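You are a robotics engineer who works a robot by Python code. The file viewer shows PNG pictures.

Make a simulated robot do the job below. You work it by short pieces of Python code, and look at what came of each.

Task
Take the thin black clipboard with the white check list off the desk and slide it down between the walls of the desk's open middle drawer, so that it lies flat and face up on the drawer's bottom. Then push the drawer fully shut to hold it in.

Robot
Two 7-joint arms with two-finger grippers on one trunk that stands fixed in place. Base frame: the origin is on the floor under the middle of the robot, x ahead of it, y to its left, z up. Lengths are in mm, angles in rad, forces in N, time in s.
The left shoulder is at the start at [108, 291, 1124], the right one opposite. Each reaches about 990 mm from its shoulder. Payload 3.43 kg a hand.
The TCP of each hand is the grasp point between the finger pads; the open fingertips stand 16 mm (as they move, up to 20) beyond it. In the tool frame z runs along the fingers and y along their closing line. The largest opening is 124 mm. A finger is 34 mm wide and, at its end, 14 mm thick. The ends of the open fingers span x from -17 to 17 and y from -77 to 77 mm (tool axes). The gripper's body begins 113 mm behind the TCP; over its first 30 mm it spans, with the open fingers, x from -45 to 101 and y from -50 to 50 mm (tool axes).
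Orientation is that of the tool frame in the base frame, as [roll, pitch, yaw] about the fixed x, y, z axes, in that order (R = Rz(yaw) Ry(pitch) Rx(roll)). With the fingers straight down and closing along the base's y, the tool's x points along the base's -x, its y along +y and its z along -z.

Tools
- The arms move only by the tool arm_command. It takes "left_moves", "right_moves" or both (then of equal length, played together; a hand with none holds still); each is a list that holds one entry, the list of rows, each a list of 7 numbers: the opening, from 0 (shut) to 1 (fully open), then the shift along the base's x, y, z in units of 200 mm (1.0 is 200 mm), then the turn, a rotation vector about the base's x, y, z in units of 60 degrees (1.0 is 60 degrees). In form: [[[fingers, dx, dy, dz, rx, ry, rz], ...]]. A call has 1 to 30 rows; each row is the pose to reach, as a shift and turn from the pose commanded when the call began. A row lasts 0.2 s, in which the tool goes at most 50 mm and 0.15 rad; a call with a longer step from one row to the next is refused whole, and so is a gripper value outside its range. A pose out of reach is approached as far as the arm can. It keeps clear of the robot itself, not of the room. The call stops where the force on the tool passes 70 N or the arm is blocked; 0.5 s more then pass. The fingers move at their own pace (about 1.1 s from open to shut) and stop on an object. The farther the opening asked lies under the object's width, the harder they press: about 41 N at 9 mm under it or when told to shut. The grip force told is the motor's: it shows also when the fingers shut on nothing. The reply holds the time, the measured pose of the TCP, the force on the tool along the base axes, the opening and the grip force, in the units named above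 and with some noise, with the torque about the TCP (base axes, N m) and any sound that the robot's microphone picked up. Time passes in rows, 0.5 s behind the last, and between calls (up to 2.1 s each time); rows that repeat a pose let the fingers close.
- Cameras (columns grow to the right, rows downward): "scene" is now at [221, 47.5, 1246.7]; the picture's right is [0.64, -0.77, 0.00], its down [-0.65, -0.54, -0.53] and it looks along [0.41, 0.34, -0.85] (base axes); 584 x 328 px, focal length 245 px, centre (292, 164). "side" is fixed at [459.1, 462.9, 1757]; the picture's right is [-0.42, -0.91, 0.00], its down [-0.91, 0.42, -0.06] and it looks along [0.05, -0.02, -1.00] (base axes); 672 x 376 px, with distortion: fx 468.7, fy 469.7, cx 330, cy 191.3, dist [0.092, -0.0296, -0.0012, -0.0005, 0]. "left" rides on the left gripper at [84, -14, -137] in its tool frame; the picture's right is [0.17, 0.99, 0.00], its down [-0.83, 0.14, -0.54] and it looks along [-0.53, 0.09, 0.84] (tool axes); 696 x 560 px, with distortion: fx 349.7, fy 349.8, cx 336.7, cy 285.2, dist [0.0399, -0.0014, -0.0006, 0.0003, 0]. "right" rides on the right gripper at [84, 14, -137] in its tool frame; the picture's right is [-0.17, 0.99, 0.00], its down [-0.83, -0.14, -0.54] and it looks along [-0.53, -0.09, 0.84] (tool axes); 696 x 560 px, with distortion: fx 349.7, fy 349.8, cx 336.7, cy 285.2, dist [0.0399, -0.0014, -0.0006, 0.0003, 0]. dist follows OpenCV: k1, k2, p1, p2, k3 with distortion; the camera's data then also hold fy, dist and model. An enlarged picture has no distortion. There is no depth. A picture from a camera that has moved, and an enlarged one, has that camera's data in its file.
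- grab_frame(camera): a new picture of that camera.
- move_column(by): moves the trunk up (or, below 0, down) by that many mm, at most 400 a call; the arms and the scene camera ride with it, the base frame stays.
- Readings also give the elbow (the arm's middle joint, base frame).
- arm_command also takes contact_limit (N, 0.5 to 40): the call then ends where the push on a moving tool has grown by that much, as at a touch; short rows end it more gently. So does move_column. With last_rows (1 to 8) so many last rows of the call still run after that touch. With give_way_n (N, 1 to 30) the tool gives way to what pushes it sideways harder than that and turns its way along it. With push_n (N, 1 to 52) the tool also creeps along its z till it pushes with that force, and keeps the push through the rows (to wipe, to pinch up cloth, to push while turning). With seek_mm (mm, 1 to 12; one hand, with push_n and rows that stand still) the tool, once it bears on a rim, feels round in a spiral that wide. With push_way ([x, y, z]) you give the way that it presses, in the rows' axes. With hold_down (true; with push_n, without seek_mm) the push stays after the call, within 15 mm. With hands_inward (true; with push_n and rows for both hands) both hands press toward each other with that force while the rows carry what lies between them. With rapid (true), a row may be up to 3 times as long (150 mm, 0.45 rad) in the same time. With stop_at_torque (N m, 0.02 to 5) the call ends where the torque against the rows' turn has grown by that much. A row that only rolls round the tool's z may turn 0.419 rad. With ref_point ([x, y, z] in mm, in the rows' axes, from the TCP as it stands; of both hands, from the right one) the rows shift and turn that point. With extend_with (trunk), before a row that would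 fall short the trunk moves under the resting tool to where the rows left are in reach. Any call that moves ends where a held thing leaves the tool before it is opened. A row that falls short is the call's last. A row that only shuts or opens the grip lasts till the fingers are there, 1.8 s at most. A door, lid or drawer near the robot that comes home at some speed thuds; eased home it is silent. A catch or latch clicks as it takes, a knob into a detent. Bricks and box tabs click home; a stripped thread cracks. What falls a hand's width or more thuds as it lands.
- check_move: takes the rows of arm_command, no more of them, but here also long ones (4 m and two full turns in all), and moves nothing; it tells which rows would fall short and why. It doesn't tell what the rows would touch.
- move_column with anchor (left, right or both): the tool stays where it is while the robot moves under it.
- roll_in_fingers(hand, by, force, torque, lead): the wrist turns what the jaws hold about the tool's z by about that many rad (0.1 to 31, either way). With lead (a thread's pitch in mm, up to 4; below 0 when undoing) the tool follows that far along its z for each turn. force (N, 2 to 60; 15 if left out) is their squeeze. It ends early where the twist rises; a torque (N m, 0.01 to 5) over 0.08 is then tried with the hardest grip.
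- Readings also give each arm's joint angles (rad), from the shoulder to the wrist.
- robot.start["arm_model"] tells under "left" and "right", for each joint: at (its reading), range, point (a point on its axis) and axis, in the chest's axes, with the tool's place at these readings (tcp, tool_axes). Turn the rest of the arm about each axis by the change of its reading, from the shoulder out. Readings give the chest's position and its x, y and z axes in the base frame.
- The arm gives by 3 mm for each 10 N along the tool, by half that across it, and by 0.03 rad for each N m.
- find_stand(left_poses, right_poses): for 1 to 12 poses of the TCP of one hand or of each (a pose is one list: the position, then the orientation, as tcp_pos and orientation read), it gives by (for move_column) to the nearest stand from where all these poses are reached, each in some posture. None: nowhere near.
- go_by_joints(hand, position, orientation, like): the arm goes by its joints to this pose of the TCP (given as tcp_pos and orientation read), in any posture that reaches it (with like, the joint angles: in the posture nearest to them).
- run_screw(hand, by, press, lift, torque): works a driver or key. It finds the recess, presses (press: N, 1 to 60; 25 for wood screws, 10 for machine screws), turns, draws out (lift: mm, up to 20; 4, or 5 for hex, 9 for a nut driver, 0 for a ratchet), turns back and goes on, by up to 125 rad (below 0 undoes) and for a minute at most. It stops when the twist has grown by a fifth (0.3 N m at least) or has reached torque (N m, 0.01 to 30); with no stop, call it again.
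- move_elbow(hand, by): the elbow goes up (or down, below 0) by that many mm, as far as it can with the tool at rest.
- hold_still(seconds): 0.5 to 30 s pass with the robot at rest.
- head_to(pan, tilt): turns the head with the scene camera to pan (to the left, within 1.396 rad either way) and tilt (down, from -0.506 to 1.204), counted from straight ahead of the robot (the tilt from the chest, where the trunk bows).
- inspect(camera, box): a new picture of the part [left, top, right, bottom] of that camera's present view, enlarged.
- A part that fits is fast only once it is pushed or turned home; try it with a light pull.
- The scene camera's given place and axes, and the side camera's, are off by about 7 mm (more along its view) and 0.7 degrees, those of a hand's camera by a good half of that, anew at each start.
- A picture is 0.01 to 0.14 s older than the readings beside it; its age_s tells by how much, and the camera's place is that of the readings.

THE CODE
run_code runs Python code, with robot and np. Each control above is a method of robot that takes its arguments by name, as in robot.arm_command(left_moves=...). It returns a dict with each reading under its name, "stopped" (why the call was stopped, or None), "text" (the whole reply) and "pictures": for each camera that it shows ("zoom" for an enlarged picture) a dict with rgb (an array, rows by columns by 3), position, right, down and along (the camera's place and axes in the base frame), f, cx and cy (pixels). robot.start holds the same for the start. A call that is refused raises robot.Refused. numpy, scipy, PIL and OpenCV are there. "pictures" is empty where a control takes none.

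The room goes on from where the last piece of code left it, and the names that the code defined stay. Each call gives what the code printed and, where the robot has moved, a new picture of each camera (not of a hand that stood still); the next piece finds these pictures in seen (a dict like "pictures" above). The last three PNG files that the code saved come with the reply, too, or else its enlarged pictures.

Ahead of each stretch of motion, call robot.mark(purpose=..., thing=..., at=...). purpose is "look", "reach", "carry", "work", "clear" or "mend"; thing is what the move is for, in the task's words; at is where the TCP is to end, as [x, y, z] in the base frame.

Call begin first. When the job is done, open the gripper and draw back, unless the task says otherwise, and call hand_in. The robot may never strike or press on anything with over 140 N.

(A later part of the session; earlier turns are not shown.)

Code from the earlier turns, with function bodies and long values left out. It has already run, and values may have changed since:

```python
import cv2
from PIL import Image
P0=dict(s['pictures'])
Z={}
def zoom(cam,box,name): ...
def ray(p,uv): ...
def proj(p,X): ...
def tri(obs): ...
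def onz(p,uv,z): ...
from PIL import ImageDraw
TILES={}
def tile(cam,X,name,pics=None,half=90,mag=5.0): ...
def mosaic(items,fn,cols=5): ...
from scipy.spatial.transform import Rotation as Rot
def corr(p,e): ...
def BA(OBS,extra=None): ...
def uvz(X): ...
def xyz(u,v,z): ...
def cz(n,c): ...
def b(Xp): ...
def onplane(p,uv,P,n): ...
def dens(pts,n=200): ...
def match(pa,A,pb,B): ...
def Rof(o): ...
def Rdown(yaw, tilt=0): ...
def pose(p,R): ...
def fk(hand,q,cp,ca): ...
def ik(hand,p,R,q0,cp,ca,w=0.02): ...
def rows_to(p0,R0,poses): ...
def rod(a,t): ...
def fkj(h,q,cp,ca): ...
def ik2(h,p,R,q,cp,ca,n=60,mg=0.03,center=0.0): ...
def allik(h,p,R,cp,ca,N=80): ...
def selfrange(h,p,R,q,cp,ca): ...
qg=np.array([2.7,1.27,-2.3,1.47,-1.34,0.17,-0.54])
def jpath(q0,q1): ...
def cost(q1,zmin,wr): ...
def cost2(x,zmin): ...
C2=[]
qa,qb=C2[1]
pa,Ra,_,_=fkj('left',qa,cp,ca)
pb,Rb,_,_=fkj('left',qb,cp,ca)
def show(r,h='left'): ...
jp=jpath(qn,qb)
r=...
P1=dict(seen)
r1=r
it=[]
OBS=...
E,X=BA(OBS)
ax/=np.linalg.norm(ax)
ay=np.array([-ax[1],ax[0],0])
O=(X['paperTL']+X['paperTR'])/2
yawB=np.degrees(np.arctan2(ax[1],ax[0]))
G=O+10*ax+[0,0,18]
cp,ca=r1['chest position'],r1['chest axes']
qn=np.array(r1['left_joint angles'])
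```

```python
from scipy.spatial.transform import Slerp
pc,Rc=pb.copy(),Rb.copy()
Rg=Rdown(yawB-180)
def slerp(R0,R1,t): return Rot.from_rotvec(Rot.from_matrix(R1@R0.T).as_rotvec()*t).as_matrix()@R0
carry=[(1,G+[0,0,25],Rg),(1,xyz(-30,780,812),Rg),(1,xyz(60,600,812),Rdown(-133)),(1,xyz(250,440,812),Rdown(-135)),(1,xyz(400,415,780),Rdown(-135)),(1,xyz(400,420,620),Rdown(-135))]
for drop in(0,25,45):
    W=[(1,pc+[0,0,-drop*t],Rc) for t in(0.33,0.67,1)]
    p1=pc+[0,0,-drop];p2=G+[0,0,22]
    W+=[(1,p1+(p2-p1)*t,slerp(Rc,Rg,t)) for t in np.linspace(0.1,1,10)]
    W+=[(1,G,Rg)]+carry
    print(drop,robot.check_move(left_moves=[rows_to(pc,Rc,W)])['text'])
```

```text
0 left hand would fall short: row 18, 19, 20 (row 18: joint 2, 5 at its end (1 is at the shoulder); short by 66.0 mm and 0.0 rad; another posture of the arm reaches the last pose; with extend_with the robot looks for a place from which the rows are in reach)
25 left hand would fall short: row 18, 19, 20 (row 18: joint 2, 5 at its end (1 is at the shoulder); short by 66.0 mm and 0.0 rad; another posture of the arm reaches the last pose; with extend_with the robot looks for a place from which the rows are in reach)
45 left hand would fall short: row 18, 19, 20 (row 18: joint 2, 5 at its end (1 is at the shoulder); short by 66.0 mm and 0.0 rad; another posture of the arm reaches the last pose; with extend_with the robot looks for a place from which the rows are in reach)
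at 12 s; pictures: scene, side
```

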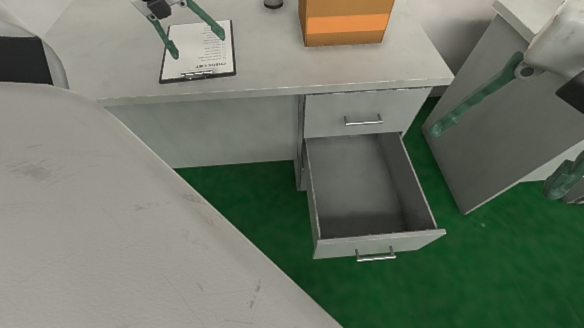

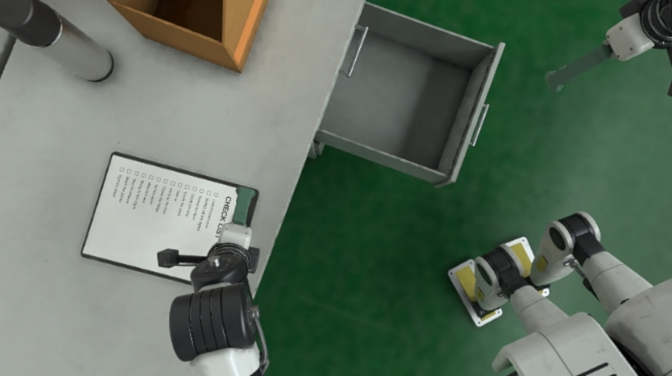

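```python
for up in(40,80,120,180):
  for drop in(0,40):
    U=np.array([0,0,-up])
    W=[(1,pc+(U+[0,0,-drop])*t,Rc) for t in np.linspace(.2,1,5)]
    p1=pc+U+[0,0,-drop];p2=G+U+[0,0,22]
    W+=[(1,p1+(p2-p1)*t,slerp(Rc,Rg,t)) for t in np.linspace(0.1,1,10)]
    W+=[(1,G+U,Rg)]+[(g,p_+U,R_) for g,p_,R_ in carry[:-1]]
    print(up,drop,robot.check_move(left_moves=[rows_to(pc,Rc,W)])['text'])
```

```text
40 0 left hand would fall short: row 20, 21 (row 20: joint 2, 5 at its end (1 is at the shoulder); short by 67.0 mm and 0.0 rad; the last pose is in reach with the trunk moved by 50.0 mm; with extend_with the robot looks for a place from which the rows are in reach)
40 40 left hand would fall short: row 20, 21 (row 20: joint 2, 5 at its end (1 is at the shoulder); short by 67.0 mm and 0.0 rad; the last pose is in reach with the trunk moved by 50.0 mm; with extend_with the robot looks for a place from which the rows are in reach)
80 0 left hand would fall short: row 20, 21 (row 20: joint 2, 5 at its end (1 is at the shoulder); short by 68.0 mm and 0.0 rad; another posture of the arm reaches the last pose; with extend_with the robot looks for a place from which the rows are in reach)
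80 40 left hand would fall short: row 20, 21 (row 20: joint 2, 5 at its end (1 is at the shoulder); short by 68.0 mm and 0.0 rad; another posture of the arm reaches the last pose; with extend_with the robot looks for a place from which the rows are in reach)
120 0 left hand would fall short: row 20, 21 (row 20: joint 1, 2, 5 at its end (1 is at the shoulder); short by 69.0 mm and 0.0 rad; another posture of the arm reaches the last pose; with extend_with the robot looks for a place from which the rows are in reach)
120 40 left hand would fall short: row 20, 21 (row 20: joint 1, 2, 5 at its end (1 is at the shoulder); short by 69.0 mm and 0.0 rad; another posture of the arm reaches the last pose; with extend_with the robot looks for a place from which the rows are in reach)
180 0 every row is in reach
180 40 every row is in reach
at 12 s; pictures: scene, side
```

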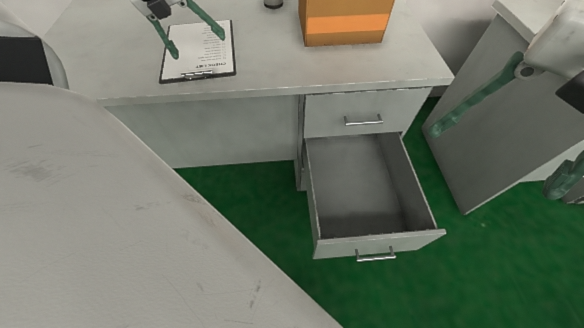

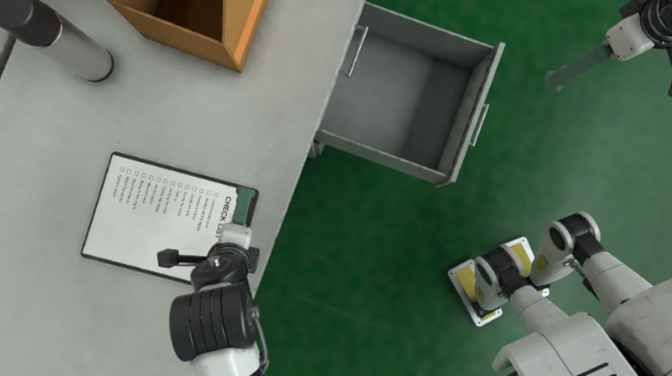

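```python
for u,v in [(-100,835),(-80,820),(-60,810)]:
 for z in (830,845):
  for tl in(10,12,14):
   for rx in(0,-6):
    R_=Rot.from_rotvec(np.radians([rx,-tl,0])).as_matrix()@Rg
    m,q1=selfrange('left',xyz(u,v,z),R_,qg,cp,ca)
    print(u,v,z,tl,rx,None if q1 is None else (round(float(m),3),q1,np.round(jpath(qn,q1))))
```

```text
-100 835 830 10 0 (0.109, array([ 2.85,  1.42, -2.24,  1.61, -1.36,  0.06, -0.52]), array([775.,  18.,  49., 120.,  20.]))
-100 835 830 10 -6 (0.121, array([ 2.84,  1.42, -2.24,  1.53, -1.34,  0.18, -0.6 ]), array([773.,  18.,  49., 120.,  20.]))
-100 835 830 12 0 (0.118, array([ 2.85,  1.46, -2.22,  1.64, -1.35,  0.03, -0.52]), array([782.,  10.,  38.,  97.,  20.]))
-100 835 830 12 -6 (0.131, array([ 2.84,  1.46, -2.21,  1.55, -1.33,  0.15, -0.6 ]), array([780.,  10.,  37.,  96.,  20.]))
-100 835 830 14 0 (0.131, array([ 2.82,  1.49, -2.17,  1.67, -1.34,  0.01, -0.53]), array([789.,   3.,  25.,  76.,  20.]))
-100 835 830 14 -6 (0.144, array([ 2.81,  1.5 , -2.16,  1.58, -1.32,  0.13, -0.6 ]), array([787.,   3.,  25.,  75.,  20.]))
-100 835 845 10 0 (0.069, array([ 2.89,  1.42, -2.24,  1.61, -1.4 ,  0.07, -0.52]), array([782.,  24.,  51., 117.,  20.]))
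-100 835 845 10 -6 (0.08, array([ 2.87,  1.42, -2.23,  1.52, -1.39,  0.18, -0.6 ]), array([781.,  25.,  50., 116.,  20.]))
-100 835 845 12 0 (0.078, array([ 2.88,  1.45, -2.21,  1.64, -1.39,  0.04, -0.52]), array([790.,  16.,  39.,  93.,  20.]))
-100 835 845 12 -6 (0.091, array([ 2.87,  1.46, -2.2 ,  1.55, -1.38,  0.16, -0.6 ]), array([789.,  16.,  38.,  91.,  20.]))
-100 835 845 14 0 (0.091, array([ 2.88,  1.49, -2.18,  1.67, -1.38,  0.02, -0.53]), array([798.,   8.,  27.,  71.,  20.]))
-100 835 845 14 -6 (0.102, array([ 2.86,  1.49, -2.17,  1.58, -1.36,  0.13, -0.6 ]), array([796.,   8.,  26.,  70.,  20.]))
-80 820 830 10 0 (0.117, array([ 2.84,  1.4 , -2.23,  1.68, -1.35,  0.05, -0.44]), array([773.,  19.,  46., 125.,  20.]))
-80 820 830 10 -6 (0.133, array([ 2.83,  1.42, -2.23,  1.6 , -1.33,  0.16, -0.51]), array([773.,  17.,  43., 118.,  20.]))
-80 820 830 12 0 (0.128, array([ 2.84,  1.44, -2.21,  1.71, -1.34,  0.02, -0.44]), array([780.,  12.,  35., 101.,  20.]))
-80 820 830 12 -6 (0.142, array([ 2.83,  1.45, -2.2 ,  1.63, -1.32,  0.14, -0.52]), array([780.,  10.,  32.,  95.,  20.]))
-80 820 830 14 0 (0.139, array([ 2.83,  1.47, -2.18,  1.74, -1.32, -0.  , -0.45]), array([787.,   5.,  25.,  79.,  20.]))
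-80 820 830 14 -6 (0.156, array([ 2.8 ,  1.49, -2.15,  1.66, -1.31,  0.11, -0.52]), array([786.,   3.,  22.,  72.,  20.]))
-80 820 845 10 0 (0.077, array([ 2.87,  1.4 , -2.23,  1.68, -1.39,  0.06, -0.44]), array([781.,  26.,  49., 124.,  20.]))
-80 820 845 10 -6 (0.092, array([ 2.86,  1.41, -2.22,  1.6 , -1.37,  0.17, -0.52]), array([781.,  24.,  46., 116.,  20.]))
-80 820 845 12 0 (0.088, array([ 2.87,  1.44, -2.2 ,  1.71, -1.38,  0.03, -0.44]), array([788.,  18.,  38.,  98.,  20.]))
-80 820 845 12 -6 (0.103, array([ 2.86,  1.45, -2.19,  1.63, -1.36,  0.14, -0.52]), array([788.,  16.,  35.,  91.,  20.]))
-80 820 845 14 0 (0.1, array([ 2.86,  1.47, -2.17,  1.73, -1.37,  0.01, -0.44]), array([795.,  10.,  28.,  75.,  20.]))
-80 820 845 14 -6 (0.114, array([ 2.85,  1.48, -2.17,  1.66, -1.35,  0.12, -0.52]), array([796.,   8.,  24.,  68.,  20.]))
-60 810 830 10 0 (0.134, array([ 2.82,  1.37, -2.23,  1.72, -1.33,  0.05, -0.37]), array([768.,  23.,  46., 144.,  20.]))
-60 810 830 10 -6 (0.152, array([ 2.81,  1.39, -2.22,  1.65, -1.31,  0.16, -0.44]), array([770.,  20.,  41., 132.,  20.]))
-60 810 830 12 0 (0.145, array([ 2.82,  1.41, -2.2 ,  1.75, -1.32,  0.02, -0.37]), array([775.,  16.,  36., 120.,  20.]))
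-60 810 830 12 -6 (0.16, array([ 2.79,  1.43, -2.17,  1.68, -1.31,  0.13, -0.45]), array([777.,  12.,  30., 106.,  20.]))
-60 810 830 14 0 (0.159, array([ 2.81,  1.44, -2.18,  1.78, -1.31, -0.01, -0.38]), array([781.,   9.,  26.,  97.,  20.]))
-60 810 830 14 -6 (0.176, array([ 2.78,  1.46, -2.14,  1.71, -1.29,  0.1 , -0.45]), array([783.,   6.,  20.,  85.,  20.]))
-60 810 845 10 0 (0.095, array([ 2.87,  1.37, -2.24,  1.72, -1.37,  0.06, -0.37]), array([775.,  30.,  52., 147.,  20.]))
-60 810 845 10 -6 (0.113, array([ 2.85,  1.39, -2.21,  1.65, -1.35,  0.17, -0.45]), array([778.,  27.,  45., 131.,  20.]))
-60 810 845 12 0 (0.105, array([ 2.85,  1.41, -2.19,  1.75, -1.36,  0.03, -0.37]), array([783.,  22.,  39., 119.,  20.]))
-60 810 845 12 -6 (0.124, array([ 2.84,  1.42, -2.18,  1.68, -1.34,  0.14, -0.44]), array([785.,  19.,  34., 107.,  20.]))
-60 810 845 14 0 (0.118, array([ 2.84,  1.44, -2.17,  1.78, -1.35,  0.  , -0.37]), array([790.,  15.,  29.,  95.,  20.]))
-60 810 845 14 -6 (0.135, array([ 2.81,  1.46, -2.14,  1.7 , -1.33,  0.11, -0.45]), array([792.,  12.,  23.,  82.,  20.]))
at 12 s; pictures: none, as the robot has not moved
```

```python
robot.mark(purpose='reach',thing='clipboard',at=[float(a) for a in G])
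r=robot.move_column(by=150,anchor='left');print(r['text'])
r2=r
```

```text
time: 14.3
left_tcp_pos: [521.2, 630.6, 870.7]
left_orientation: [2.846, -0.198, 0.906]
left_wrist_force: [0.9, 0.1, -0.2]
left_torque: [0.02, -0.01, -0.01]
left_opening: 124.1
left_grip_force: 0.0
left_joint angles: [-0.321, 1.747, 0.382, 1.716, -0.749, -0.009, -0.426]
left_elbow: [161.5, 667.5, 1300.4]
right_tcp_pos: [512.1, -32.2, 1141.0]
right_orientation: [-3.142, -0.002, 3.14]
right_wrist_force: [0.2, -0.9, -0.6]
right_torque: [0.02, 0.01, 0.01]
right_opening: 123.9
right_grip_force: 0.1
right_joint angles: [2.916, 0.035, -2.11, 1.724, -0.941, 0.75, -3.011]
right_elbow: [356.8, -276.4, 1542.3]
trunk travel left (down, up): [-425.0, 166.0]
chest position: [64.0, 0.6, 1276.6]
chest axes: [[0.8712, 0.0, -0.491], [0.0, 1.0, 0.0], [0.491, 0.0, 0.8712]]
head pan, tilt: [0.7, 1.007]
at 14 s; pictures: scene, right, side
```

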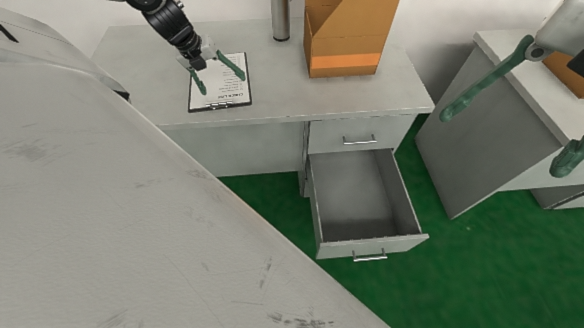

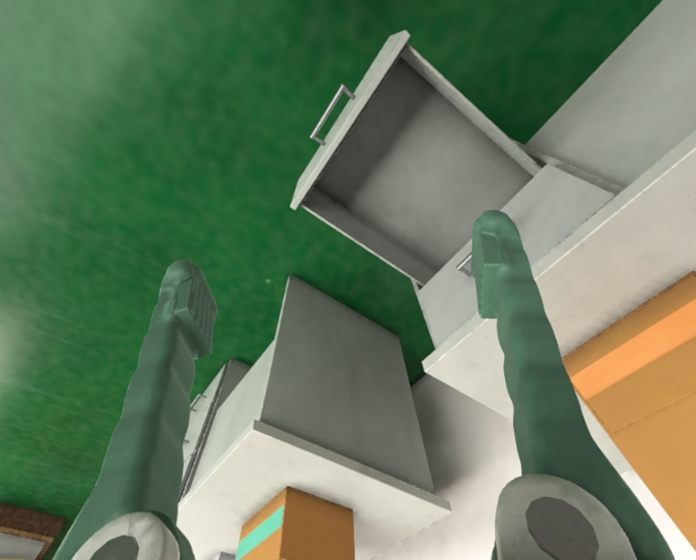

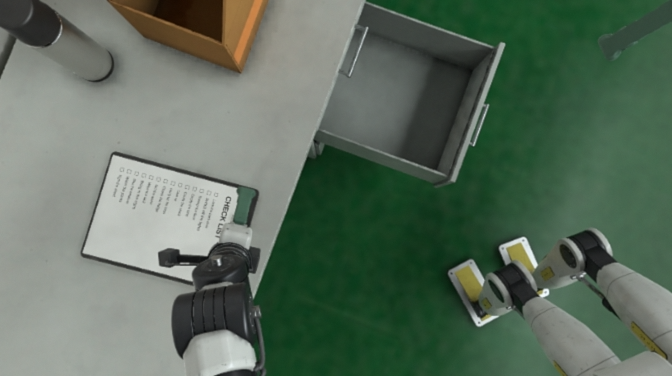

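```python
cp,ca=r2['chest position'],r2['chest axes'];qn=np.array(r2['left_joint angles'])
print(fkj('left',qn,cp,ca)[0])
print('here')
for q,pts in allik('left',pc,Rc,cp,ca): print('  ',q,pts[3].round(0))
for z,tl in[(850,0),(870,0),(850,8),(860,12)]:
    R_=Rot.from_rotvec(np.radians([0,-tl,0])).as_matrix()@Rg
    print(z,tl)
    for q,pts in allik('left',np.r_[G[:2],z],R_,cp,ca,N=120):
        if q[0]>1 and q[2]<0: print('  ',q,pts[3].round(0),np.round(jpath(qn,q)))
```

```text
[519.52 631.24 870.05]
here
   [-0.42  2.5  -0.53  1.75  0.38  0.08  0.16] [ 338.  534. 1423.]
   [2.67 0.57 2.54 1.74 0.5  0.06 0.23] [ 359.  513. 1418.]
   [-0.28  2.28 -0.33  1.76  0.02  0.11 -0.03] [ 275.  590. 1416.]
   [ 2.54  0.43  2.38  1.72  0.74 -0.01  0.35] [ 398.  473. 1395.]
   [-0.17  1.98 -0.05  1.74 -0.42  0.07 -0.26] [ 202.  646. 1363.]
   [ 2.32  0.26  2.13  1.67  1.09 -0.16  0.52] [ 440.  418. 1335.]
   [-0.23  1.8   0.24  1.73 -0.68  0.01 -0.39] [ 168.  665. 1314.]
   [-0.41  1.72  0.51  1.71 -0.79 -0.03 -0.45] [ 155.  670. 1288.]
   [ 2.54  1.46 -2.38  1.71 -0.85 -0.05 -0.48] [ 150.  672. 1274.]
   [-0.63  1.68  0.78  1.71 -0.85 -0.05 -0.48] [ 149.  672. 1273.]
   [ 2.11  0.17  1.89  1.62  1.36 -0.33  0.64] [ 456.  386. 1268.]
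   [ 2.36  1.47 -2.18  1.7  -0.88 -0.06 -0.49] [ 147.  672. 1266.]
   [ 2.04  1.49 -1.82  1.7  -0.92 -0.08 -0.51] [ 144.  672. 1256.]
   [-1.12  1.65  1.34  1.7  -0.92 -0.08 -0.51] [ 144.  672. 1256.]
   [ 1.75  1.49 -1.5   1.69 -0.95 -0.09 -0.53] [ 142.  673. 1248.]
   [ 1.44  1.48 -1.16  1.69 -0.99 -0.11 -0.54] [ 139.  672. 1239.]
   [ 0.67  1.26 -0.07  1.64 -1.31 -0.29 -0.69] [ 132.  657. 1153.]
   [ 1.13  0.06  1.14  1.74 -0.51 -1.98 -2.91] [313. 343. 962.]
   [ 0.94  0.18  0.8   1.75  0.26 -1.96  2.97] [256. 381. 934.]
   [ 0.89  0.24  0.69  1.74  0.51 -1.98  2.84] [241. 402. 933.]
850 0
   [ 2.43  1.13 -2.48  1.35 -1.02  0.27 -0.47] [ 261.  632. 1304.] [710. 102. 143. 396.  20.]
   [ 2.15  1.21 -1.99  1.29 -1.22  0.12 -0.59] [ 246.  641. 1264.] [746.  72.  97. 310.  20.]
   [ 1.93  1.22 -1.65  1.26 -1.34  0.02 -0.66] [ 240.  643. 1239.] [765.  56.  89. 282.  20.]
   [ 1.71  1.21 -1.32  1.22 -1.44 -0.09 -0.71] [ 236.  641. 1215.] [780.  43.  91. 271.  20.]
870 0
   [ 2.51  1.13 -2.54  1.37 -1.04  0.28 -0.46] [ 257.  632. 1318.] [717. 114. 142. 403.  20.]
   [ 2.22  1.21 -2.04  1.31 -1.26  0.13 -0.59] [ 243.  642. 1275.] [756.  82. 104. 309.  20.]
   [ 2.04  1.23 -1.75  1.28 -1.35  0.05 -0.64] [ 238.  644. 1253.] [772.  67.  93. 281.  20.]
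   [ 1.87  1.23 -1.5   1.26 -1.43 -0.03 -0.67] [ 236.  644. 1236.] [785.  57.  91. 268.  20.]
850 8
   [ 2.52  1.25 -2.53  1.49 -0.91  0.15 -0.46] [ 217.  652. 1301.] [738.  72. 102. 311.  20.]
   [ 1.54  1.33 -1.17  1.4  -1.28 -0.1  -0.67] [ 191.  658. 1216.] [801.  17.  68. 199.  20.]
   [ 1.4   1.31 -0.97  1.39 -1.33 -0.15 -0.7 ] [ 189.  657. 1202.] [805.  13.  70. 200.  20.]
   [ 1.19  1.25 -0.64  1.36 -1.44 -0.25 -0.75] [ 188.  651. 1175.] [811.   8.  77. 209.  20.]
860 12
   [ 2.59  1.33 -2.53  1.55 -0.9   0.08 -0.48] [ 189.  661. 1296.] [762.  58.  78. 259.  20.]
   [ 2.3   1.39 -2.13  1.53 -1.01  0.02 -0.55] [ 180.  665. 1270.] [785.  37.  58. 207.  20.]
   [ 1.92  1.41 -1.67  1.51 -1.1  -0.03 -0.6 ] [ 173.  666. 1249.] [801.  22.  56. 179.  20.]
   [ 1.54  1.4  -1.2   1.49 -1.19 -0.09 -0.64] [ 169.  666. 1227.] [813.  12.  56. 167.  20.]
   [ 1.37  1.38 -0.98  1.48 -1.23 -0.12 -0.66] [ 167.  665. 1216.] [817.   8.  57. 165.  20.]
   [ 1.18  1.35 -0.72  1.47 -1.3  -0.17 -0.7 ] [ 166.  662. 1198.] [821.   5.  59. 166.  20.]
at 14 s; pictures: none, as the robot has not moved
```

```python
Rt=Rot.from_rotvec(np.radians([0,-12,0])).as_matrix()@Rg;pt=np.r_[G[:2],866]
qt,e,_=ik2('left',pt,Rt,[1.25,1.36,-0.8,1.47,-1.29,-0.15,-0.69],cp,ca);print(qt,e,np.round(jpath(qn,qt)))
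r=robot.go_by_joints(hand='left',position=pose(pt,Rt)[:3],orientation=pose(pt,Rt)[3:],like=[float(a) for a in qt]);show(r)
pc,Rc=pt.copy(),Rt.copy()
W=[(1,pc+(G+[0,0,22]-pc)*t,slerp(Rc,Rg,t)) for t in np.linspace(0.2,1,5)]+[(1,G,Rg)]+carry[:-1]
print(robot.check_move(left_moves=[rows_to(pc,Rc,W)])['text'])
```

```text
[ 1.25  1.36 -0.8   1.48 -1.29 -0.15 -0.68] 2.6180222346180218e-05 [824.   7.  57. 162.  20.]
stopped None t 19.4
left [509.4 668.9 866.1] uvz [-112.78  833.18  866.1 ] [2.978, -0.134, 0.883] F [0.4, -0.6, -0.2] T [0.0, 0.02, 0.04] open 124.1 grip 0.1 q [1.196, 1.358, -0.731, 1.473, -1.304, -0.164, -0.695] elbow [164.0, 662.2, 1201.7]
left hand would fall short: row 11 (row 11: the arm would meet the other arm; short by 102.0 mm and 0.0 rad; another posture of the arm reaches the last pose; with extend_with the robot looks for a place from which the rows are in reach)
at 19 s; pictures: scene, left, side
```

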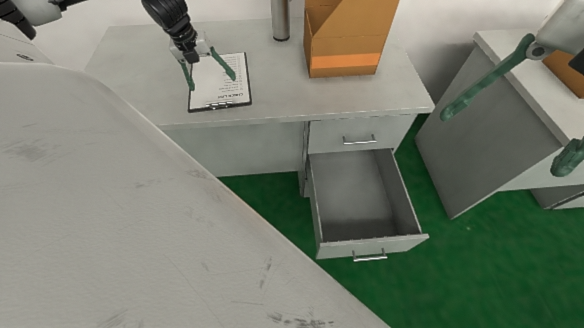

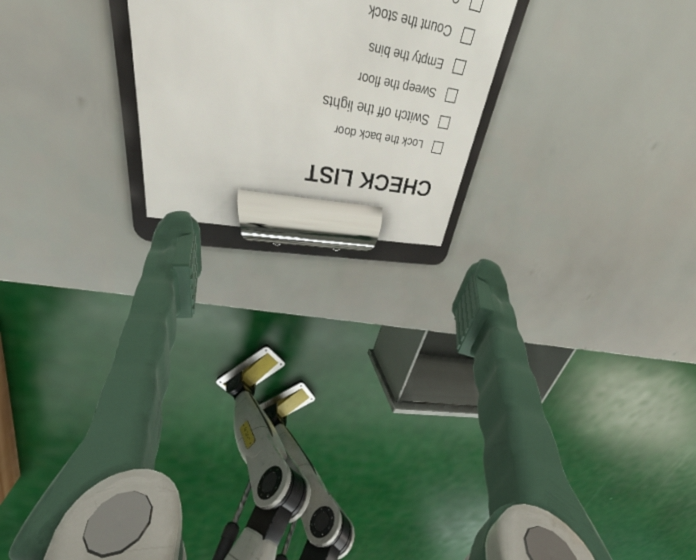

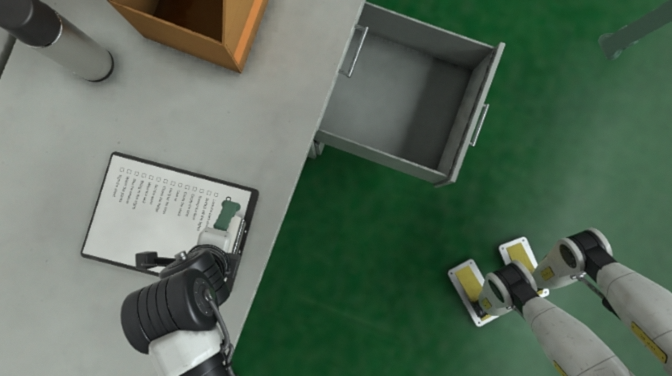

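```python
P2=dict(seen)
def mj(t): t=np.asarray(t,float);return t**3*(10-15*t+6*t*t)
def sm(t): t=np.asarray(t,float);return t*t*(3-2*t)
pr=np.array(r['right_tcp_pos']);Rr=Rof(r['right_orientation'])
pr2=np.array([450,-340,1100.]);Rr2=Rot.from_euler('z',-10,degrees=True).as_matrix()@Rr
N=12;T=sm(np.arange(1,N+1)/N)
p2=G+[0,0,20]
WL=[(1-0.06*t,pc+(p2-pc)*t,slerp(Rc,Rg,min(1,t*1.25))) for t in T]
WR=[(1,pr+(pr2-pr)*t,slerp(Rr,Rr2,t)) for t in T]
ext=[(1,G,Rg)]+carry[:-1]
c=robot.check_move(left_moves=[rows_to(pc,Rc,WL+ext)],right_moves=[rows_to(pr,Rr,WR+[WR[-1]]*len(ext))]);print(c['text'])
if 'every row' in c['text']:
    robot.mark(purpose='reach',thing='clipboard',at=[float(a) for a in G])
    r=robot.arm_command(left_moves=[rows_to(pc,Rc,WL)],right_moves=[rows_to(pr,Rr,WR)]);show(r);show(r,'right')
    pc,Rc=p2.copy(),Rg.copy()
```

```text
right hand would fall short: row 6, 7, 8, 9, 10, 11, 12, 13, 14, 15, 16, 17, 18 (row 6: joint 1, 7 at its end (1 is at the shoulder); short by 20.0 mm and 0.0 rad; another posture of the arm reaches the last pose; with extend_with the robot looks for a place from which the rows are in reach)
at 19 s; pictures: scene, side
```

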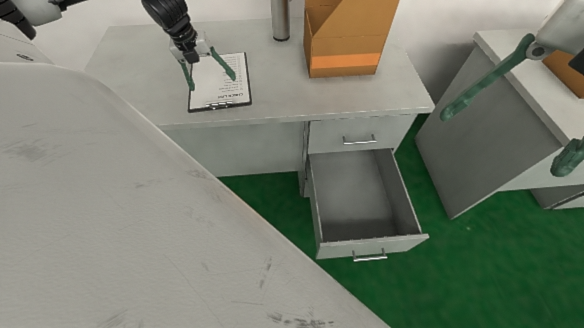

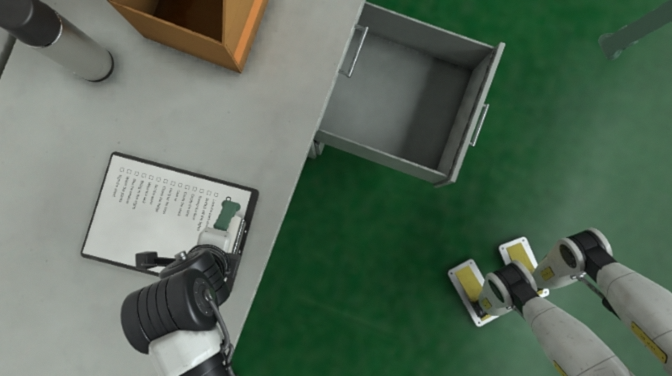

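```python
for pr2,yw in [(np.array([480,-330,1050.]),-35),(np.array([480,-330,1010.]),-45),(np.array([520,-330,1010.]),-55)]:
    Rr2=Rot.from_euler('z',yw,degrees=True).as_matrix()@Rr
    WR=[(1,pr+(pr2-pr)*t,slerp(Rr,Rr2,t)) for t in T]
    c=robot.check_move(left_moves=[rows_to(pc,Rc,WL+ext)],right_moves=[rows_to(pr,Rr,WR+[WR[-1]]*len(ext))]);print(c['text'])
    if 'every row' in c['text']:
        robot.mark(purpose='reach',thing='clipboard',at=[float(a) for a in G])
        r=robot.arm_command(left_moves=[rows_to(pc,Rc,WL)],right_moves=[rows_to(pr,Rr,WR)]);show(r);show(r,'right')
        pc,Rc=p2.copy(),Rg.copy();break
```

```text
every row is in reach
stopped None t 22.2
left [508.5 667.8 805.6] uvz [-112.64  831.77  805.6 ] [-3.138, 0.001, 0.875] F [-0.3, 0.4, 0.4] T [0.01, 0.05, 0.01] open 116.7 grip 0.0 q [1.532, 1.164, -1.171, 1.138, -1.384, -0.143, -0.778] elbow [242.7, 635.1, 1186.9]
stopped None t 22.2
right [ 479.8 -330.6 1051.5] uvz [ 573.04  105.5  1051.5 ] [3.138, 0.005, 2.528] F [-0.6, 0.6, -0.2] T [0.01, 0.0, 0.04] open 123.9 grip 0.1 q [2.786, 0.806, -2.178, 2.142, -1.26, 0.351, -2.855] elbow [313.0, -548.7, 1439.2]
at 22 s; pictures: scene, right, left, side
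```

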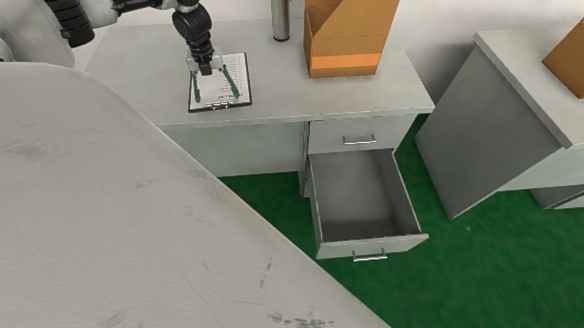

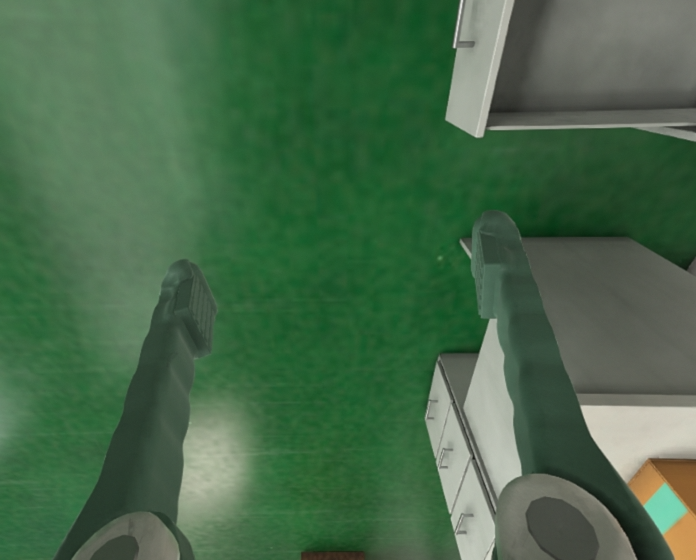

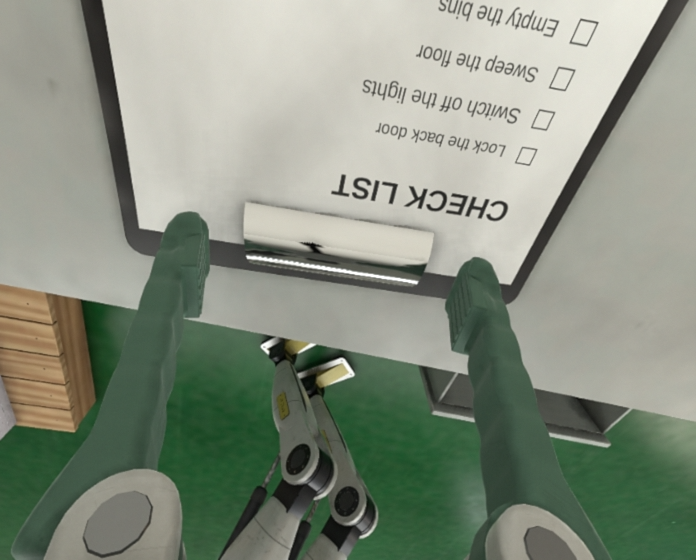

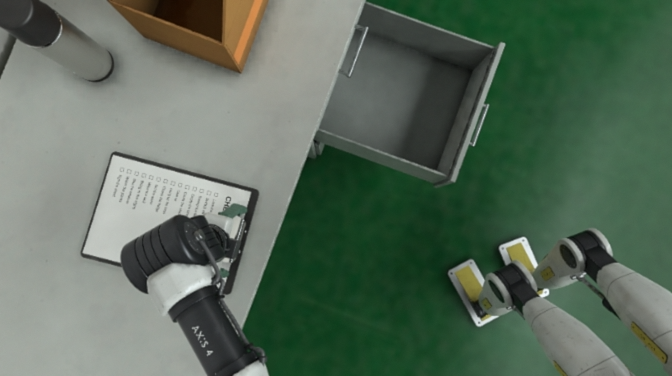

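```python
P3=dict(seen);r3=r
z=zoom('left',[150,180,520,330],'left_clip4')
pz=corr(z,E['left'])
im=Image.fromarray(z['rgb']).resize((1392,1124),Image.LANCZOS);d=ImageDraw.Draw(im)
pm=np.array(r['left_tcp_pos']);Rm=Rof(r['left_orientation'])
for Xp in [X['clipFL'],X['clipFR']]+[pm+Rm@np.array([x,y,17]) for x in(-17,17) for y in(-60,60,-73,73)]:
    u,v=proj(pz,Xp)[0]*2;d.ellipse([u-4,v-4,u+4,v+4],outline=(255,0,0))
im.crop((0,250,1392,900)).save('left_clip4.png')
```

```text
left_clip4 {'position': array([552. , 740.4, 942.8]), 'right': array([ 0.86, -0.51, -0.  ]), 'down': array([-0.42, -0.73,  0.54]), 'along': array([-0.28, -0.46, -0.84]), 'f': 665.1, 'cx': 351.3, 'cy': 337.8, 'age_s': 0.028, 'rgb': (562, 696, 3)}
at 22 s; pictures: left_clip4.png
```

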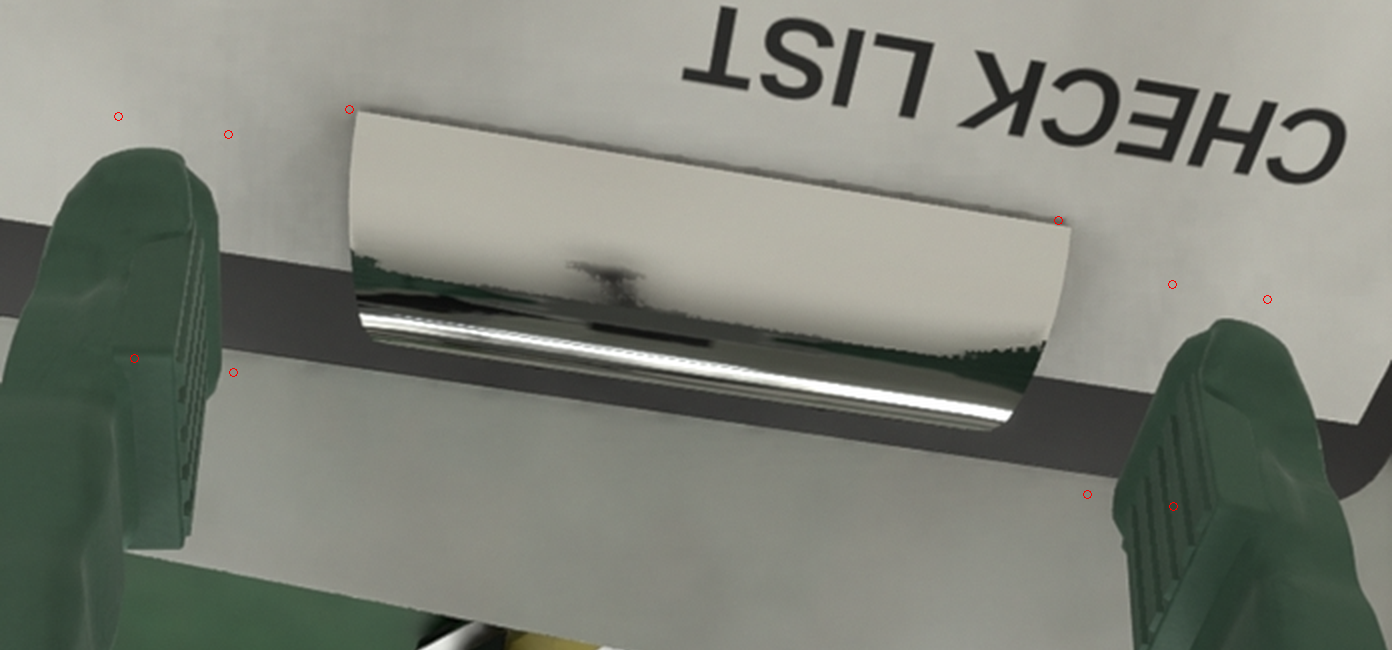

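```python
p2=G+[0,0,-5]-0.5*ay+1.5*ax
W=[(0.94-0.05*t,pc+(p2-pc)*t,Rc) for t in (0.2,0.4,0.55,0.67,0.76,0.82,0.88,0.94,1)]
r=robot.arm_command(left_moves=[rows_to(pc,Rc,W)],contact_limit=3);print(r['text'])
```

```text
time: 24.8
left_tcp_pos: [511.8, 667.7, 782.0]
left_orientation: [-3.138, 0.001, 0.875]
left_wrist_force: [-0.4, 0.2, 0.5]
left_torque: [-0.01, -0.02, -0.01]
left_opening: 110.2
left_grip_force: 0.1
left_joint angles: [1.501, 1.134, -1.182, 1.087, -1.335, -0.14, -0.81]
left_elbow: [249.2, 627.8, 1175.7]
right_tcp_pos: [479.7, -330.6, 1051.6]
right_orientation: [3.141, 0.005, 2.529]
right_wrist_force: [0.5, 0.2, 0.2]
right_torque: [0.01, 0.0, 0.0]
right_opening: 123.9
right_grip_force: 0.1
right_joint angles: [2.786, 0.805, -2.178, 2.142, -1.26, 0.351, -2.855]
right_elbow: [312.4, -550.0, 1439.7]
left joints allow a turn about the tool's z of: [2.269, -3.84]
trunk travel left (down, up): [-425.0, 166.0]
chest position: [64.2, 1.4, 1278.6]
chest axes: [[0.872, 0.0, -0.4896], [0.0, 1.0, 0.0], [0.4896, 0.0, 0.872]]
head pan, tilt: [0.7, 1.007]
stopped in row 9 (left hand): the force on the tool changed by as much as was asked; the commanded pose now lies on the row's line, as far along as the tool got
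at 25 s; pictures: scene, left, side
```

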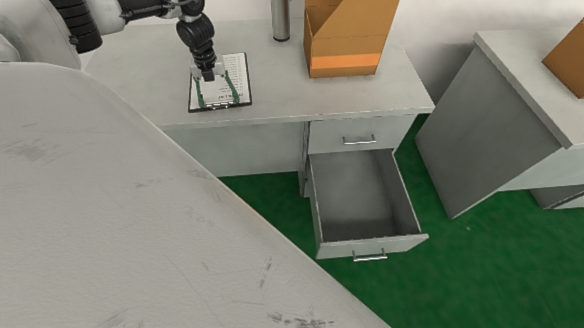

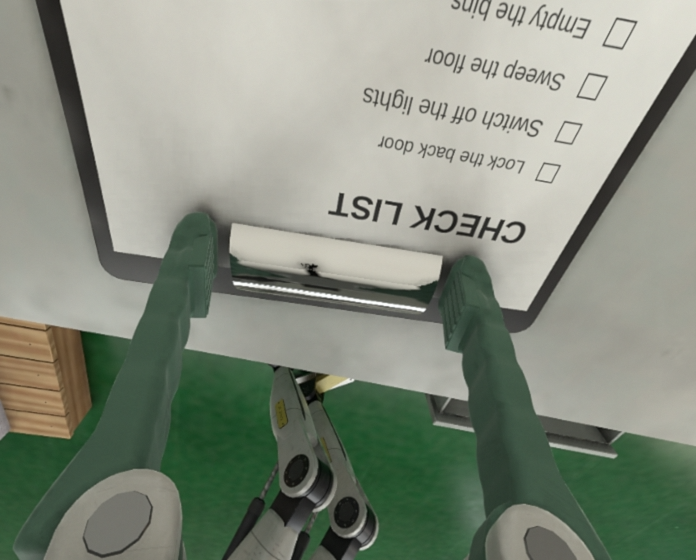

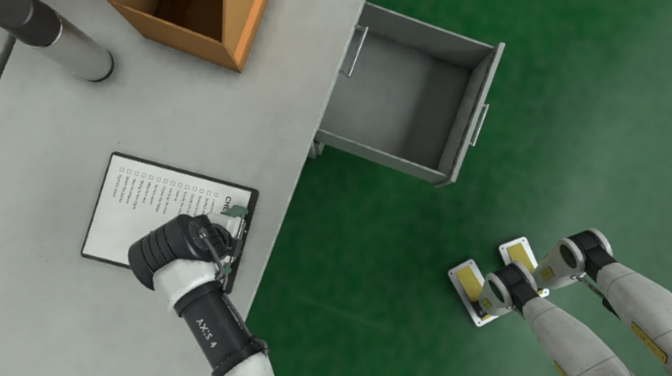

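```python
pc=np.array(r['left_tcp_pos'])
r=robot.arm_command(left_moves=[[[g,0,0,0,0,0,0] for g in(0.8,0.72,0.62,0.62,0.62)]]);show(r)
z=zoom('left',[150,180,520,350],'left_grip')
```

```text
stopped None t 26.4
left [510.7 668.1 783. ] uvz [-111.3   833.54  783.  ] [-3.141, 0.0, 0.872] F [0.8, -0.1, 5.1] T [0.24, 0.68, 0.02] open 100.1 grip 37.2 q [1.501, 1.136, -1.18, 1.091, -1.335, -0.14, -0.808] elbow [247.2, 627.7, 1173.3]
left_grip {'position': array([554. , 740.7, 919. ]), 'right': array([ 0.86, -0.51, -0.  ]), 'down': array([-0.43, -0.73,  0.54]), 'along': array([-0.27, -0.46, -0.84]), 'f': 665.0, 'cx': 351.2, 'cy': 318.8, 'age_s': 0.036, 'rgb': (562, 696, 3)}
at 26 s; pictures: scene, left, side, left_grip.png
```

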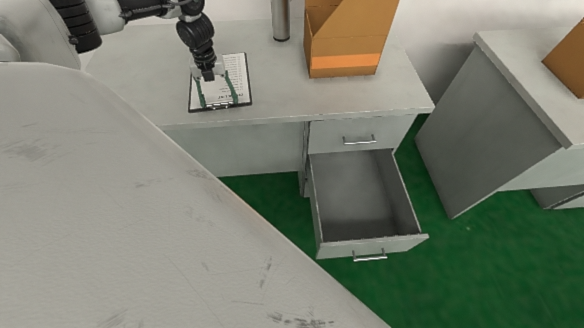

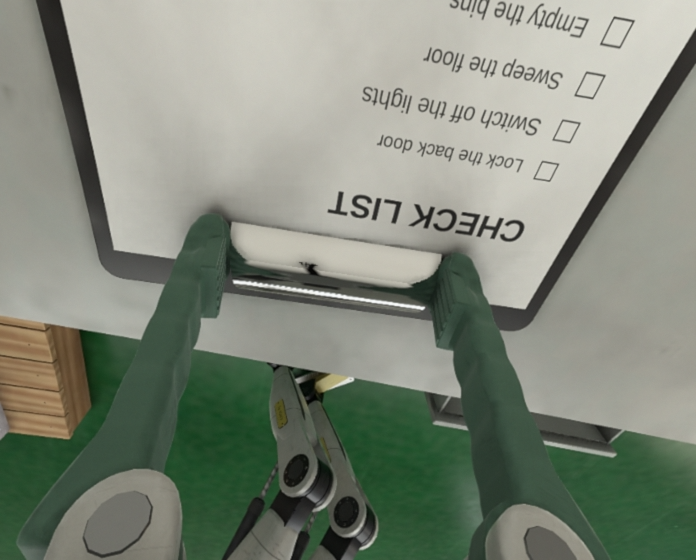

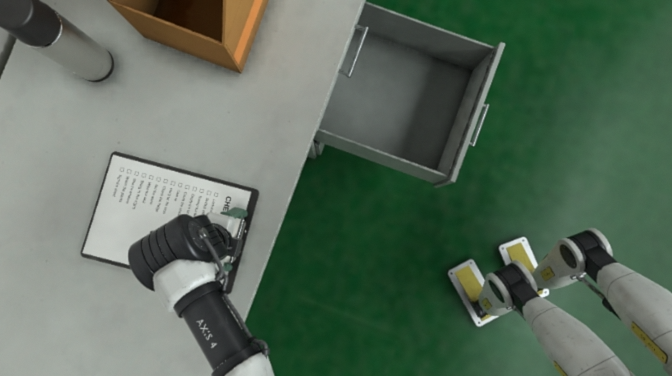

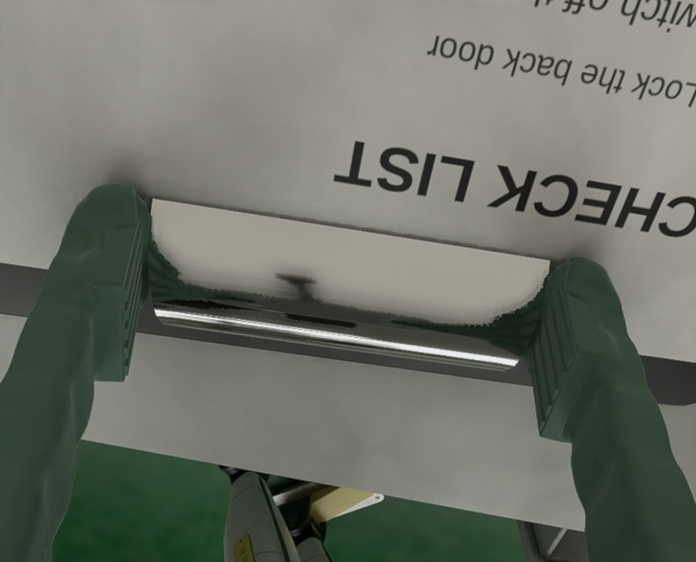

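```python
P4=dict(seen);r4=r
GR=0.62
robot.mark(purpose='carry',thing='clipboard',at=[float(a) for a in xyz(405,490,298)])
W=[(GR,pc+[0,0,24*t],Rc) for t in list(sm(np.arange(1,8)/7))]
r=robot.arm_command(left_moves=[rows_to(pc,Rc,W)]);show(r);print(r['text'].split('\n')[-1])
if r['stopped'] is None: pc=pc+[0,0,24]
z=zoom('left',[150,180,520,350],'left_grip2')
z=zoom('scene',[160,45,280,125],'scene_lift')
```

```text
stopped None t 28.1
left [509.5 668.6 805.5] uvz [-112.5   833.04  805.5 ] [3.14, -0.001, 0.874] F [0.2, -0.4, -2.7] T [-0.22, 0.15, -0.02] open 100.1 grip 37.1 q [1.527, 1.166, -1.162, 1.14, -1.381, -0.143, -0.784] elbow [238.8, 632.9, 1183.0]
head pan, tilt: [0.7, 1.007]
left_grip2 {'position': array([552.3, 741.6, 942.7]), 'right': array([ 0.86, -0.51,  0.  ]), 'down': array([-0.43, -0.72,  0.54]), 'along': array([-0.27, -0.47, -0.84]), 'f': 665.0, 'cx': 351.2, 'cy': 318.8, 'age_s': 0.037, 'rgb': (562, 696, 3)}
scene_lift {'position': array([ 182.4,   47.6, 1398.7]), 'right': array([ 0.64, -0.77,  0.  ]), 'down': array([-0.65, -0.54, -0.53]), 'along': array([ 0.41,  0.34, -0.85]), 'f': 1005.7, 'cx': 587.2, 'cy': 487.9, 'age_s': 0.051, 'rgb': (328, 584, 3)}
at 28 s; pictures: scene, left, side, left_grip2.png, scene_lift.png
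```

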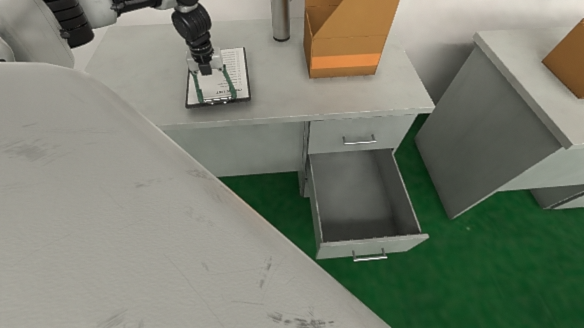

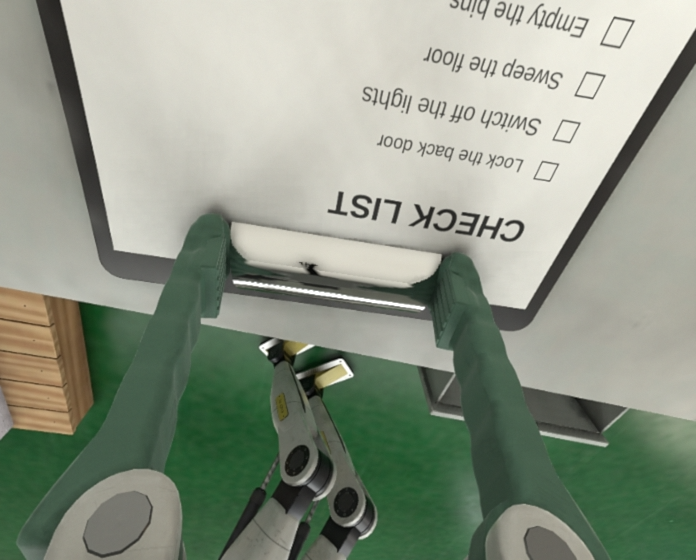

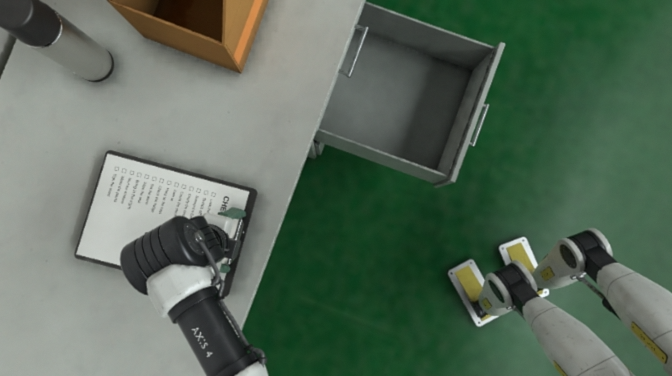

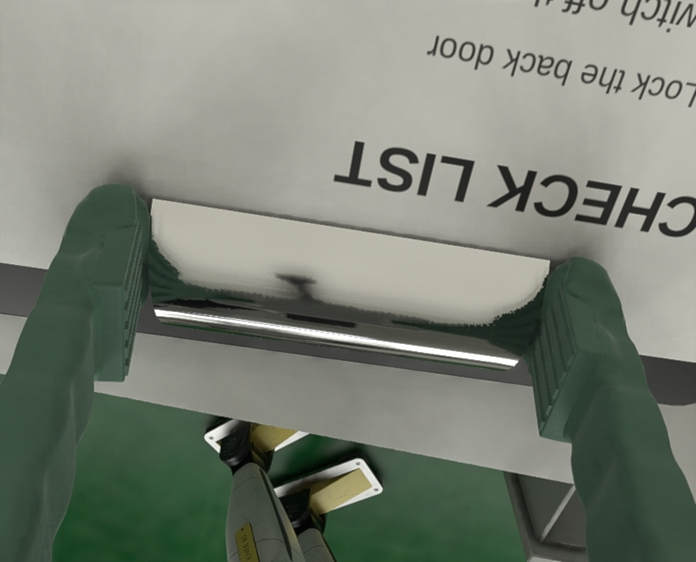

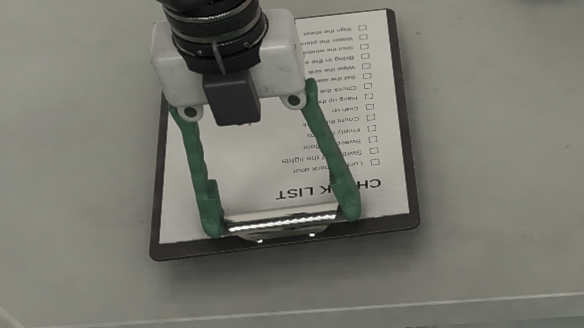

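```python
def creep(pic):
    out=[]
    for (x0,y0,x1,y1) in[(380,10,630,130),(320,180,540,250)]:
        a=cv2.cvtColor(P4['left']['rgb'][y0:y1,x0:x1],cv2.COLOR_RGB2GRAY).astype(np.float32);c=cv2.cvtColor(pic['rgb'][y0:y1,x0:x1],cv2.COLOR_RGB2GRAY).astype(np.float32)
        out.append(np.round(cv2.phaseCorrelate(a-a.mean(),c-c.mean(),cv2.createHanningWindow(a.shape[::-1],cv2.CV_32F))[0],2))
    return out
print(creep(P4['left']),creep(seen['left']))
ps=corr(P0['side'],E['side'])
k0=onplane(cz('side_legs','side'),(407,137),np.zeros(3),np.array([0,1.,0]));k1=onplane(ps,(548,270),np.zeros(3),np.array([0,1.,0]));print('knees',k0,k1)
print('Lknee cap',tri([(corr(P1['left'],E['left']),(245,480)),(ps,(485,271))]),tri([(corr(P3['left'],E['left']),(298,460)),(ps,(500,290))]))
from scipy.interpolate import CubicSpline
def spl(pts,N,ease=sm):
    pts=np.array(pts,float);t=np.r_[0,np.cumsum(np.linalg.norm(np.diff(pts,axis=0),axis=1))]
    T=ease(np.arange(1,N+1)/N);return CubicSpline(t/t[-1],pts,bc_type='natural')(T),T
Rd=Rdown(-135)
PP,T=spl([pc,xyz(-62,715,830),xyz(40,580,852),xyz(200,462,875),xyz(400,410,885)],28)
WC=[(GR,p_,slerp(Rc,Rd,t)) for p_,t in zip(PP,T)]
print(np.array([uvz(p_) for p_ in PP]).round(0)[::3],np.linalg.norm(np.diff(PP,axis=0),axis=1).max())
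print(robot.check_move(left_moves=[rows_to(pc,Rc,WC)])['text'])
for v in(470,500): print(robot.find_stand(left_poses=[pose(xyz(400,v,288),Rd),pose(xyz(400,410,545),Rd),pose(xyz(400,765,430),Rdown(-135,-50)),pose(xyz(400,320,430),Rdown(-135,-25))])['text'])
```

```text
[array([-0., -0.]), array([ 0.5, -0. ])] [array([ 0.02, -0.02]), array([0.47, 0.01])]
knees [153.99   0.   475.45] [102.27   0.   501.87]
Lknee cap (array([156.6 , 144.6 , 476.79]), array([4.42, 4.42])) (array([104.46, 135.75, 499.83]), array([1.61, 1.61]))
[[-109.  832.  807.]
 [ -97.  798.  814.]
 [ -71.  733.  827.]
 [ -22.  652.  841.]
 [  51.  569.  854.]
 [ 138.  497.  868.]
 [ 231.  449.  878.]
 [ 317.  425.  882.]
 [ 377.  414.  884.]
 [ 400.  410.  885.]] 38.46142166900947
every row is in reach
by: -300.0
by: -300.0
at 28 s; pictures: scene, side
```

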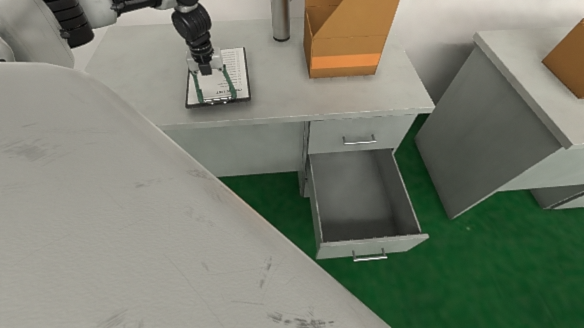

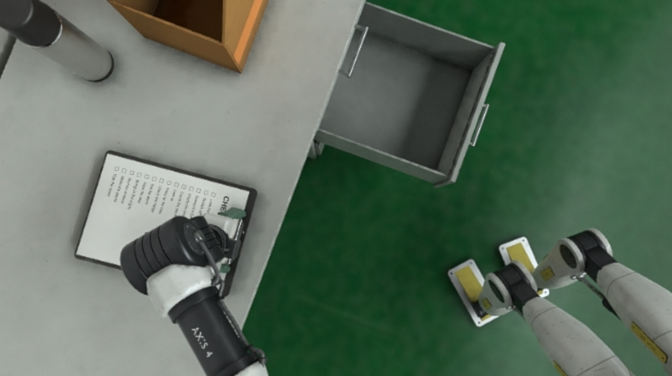

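```python
r=robot.arm_command(left_moves=[rows_to(pc,Rc,WC)]);show(r);print(r['text'].split('\n')[-1])
if r['stopped'] is None: pc,Rc=WC[-1][1].copy(),Rd.copy()
print(creep(r['pictures']['left']))
```

```text
stopped None t 34.0
left [570.3   8.5 884.4] uvz [397.25 409.27 884.4 ] [3.141, 0.0, 0.79] F [0.0, 0.2, -2.4] T [-0.15, 0.17, -0.02] open 100.1 grip 36.7 q [2.18, -0.021, -1.941, 1.361, -1.223, 0.175, 0.614] elbow [463.7, 254.1, 1295.5]
head pan, tilt: [0.7, 1.007]
Traceback (most recent call last):
  File "code36", line 4, in <module>
    print(creep(r['pictures']['left']))
                ~~~~~~~~~~~~~^^^^^^^^
KeyError: 'left'
at 34 s; pictures: scene, left, side
```

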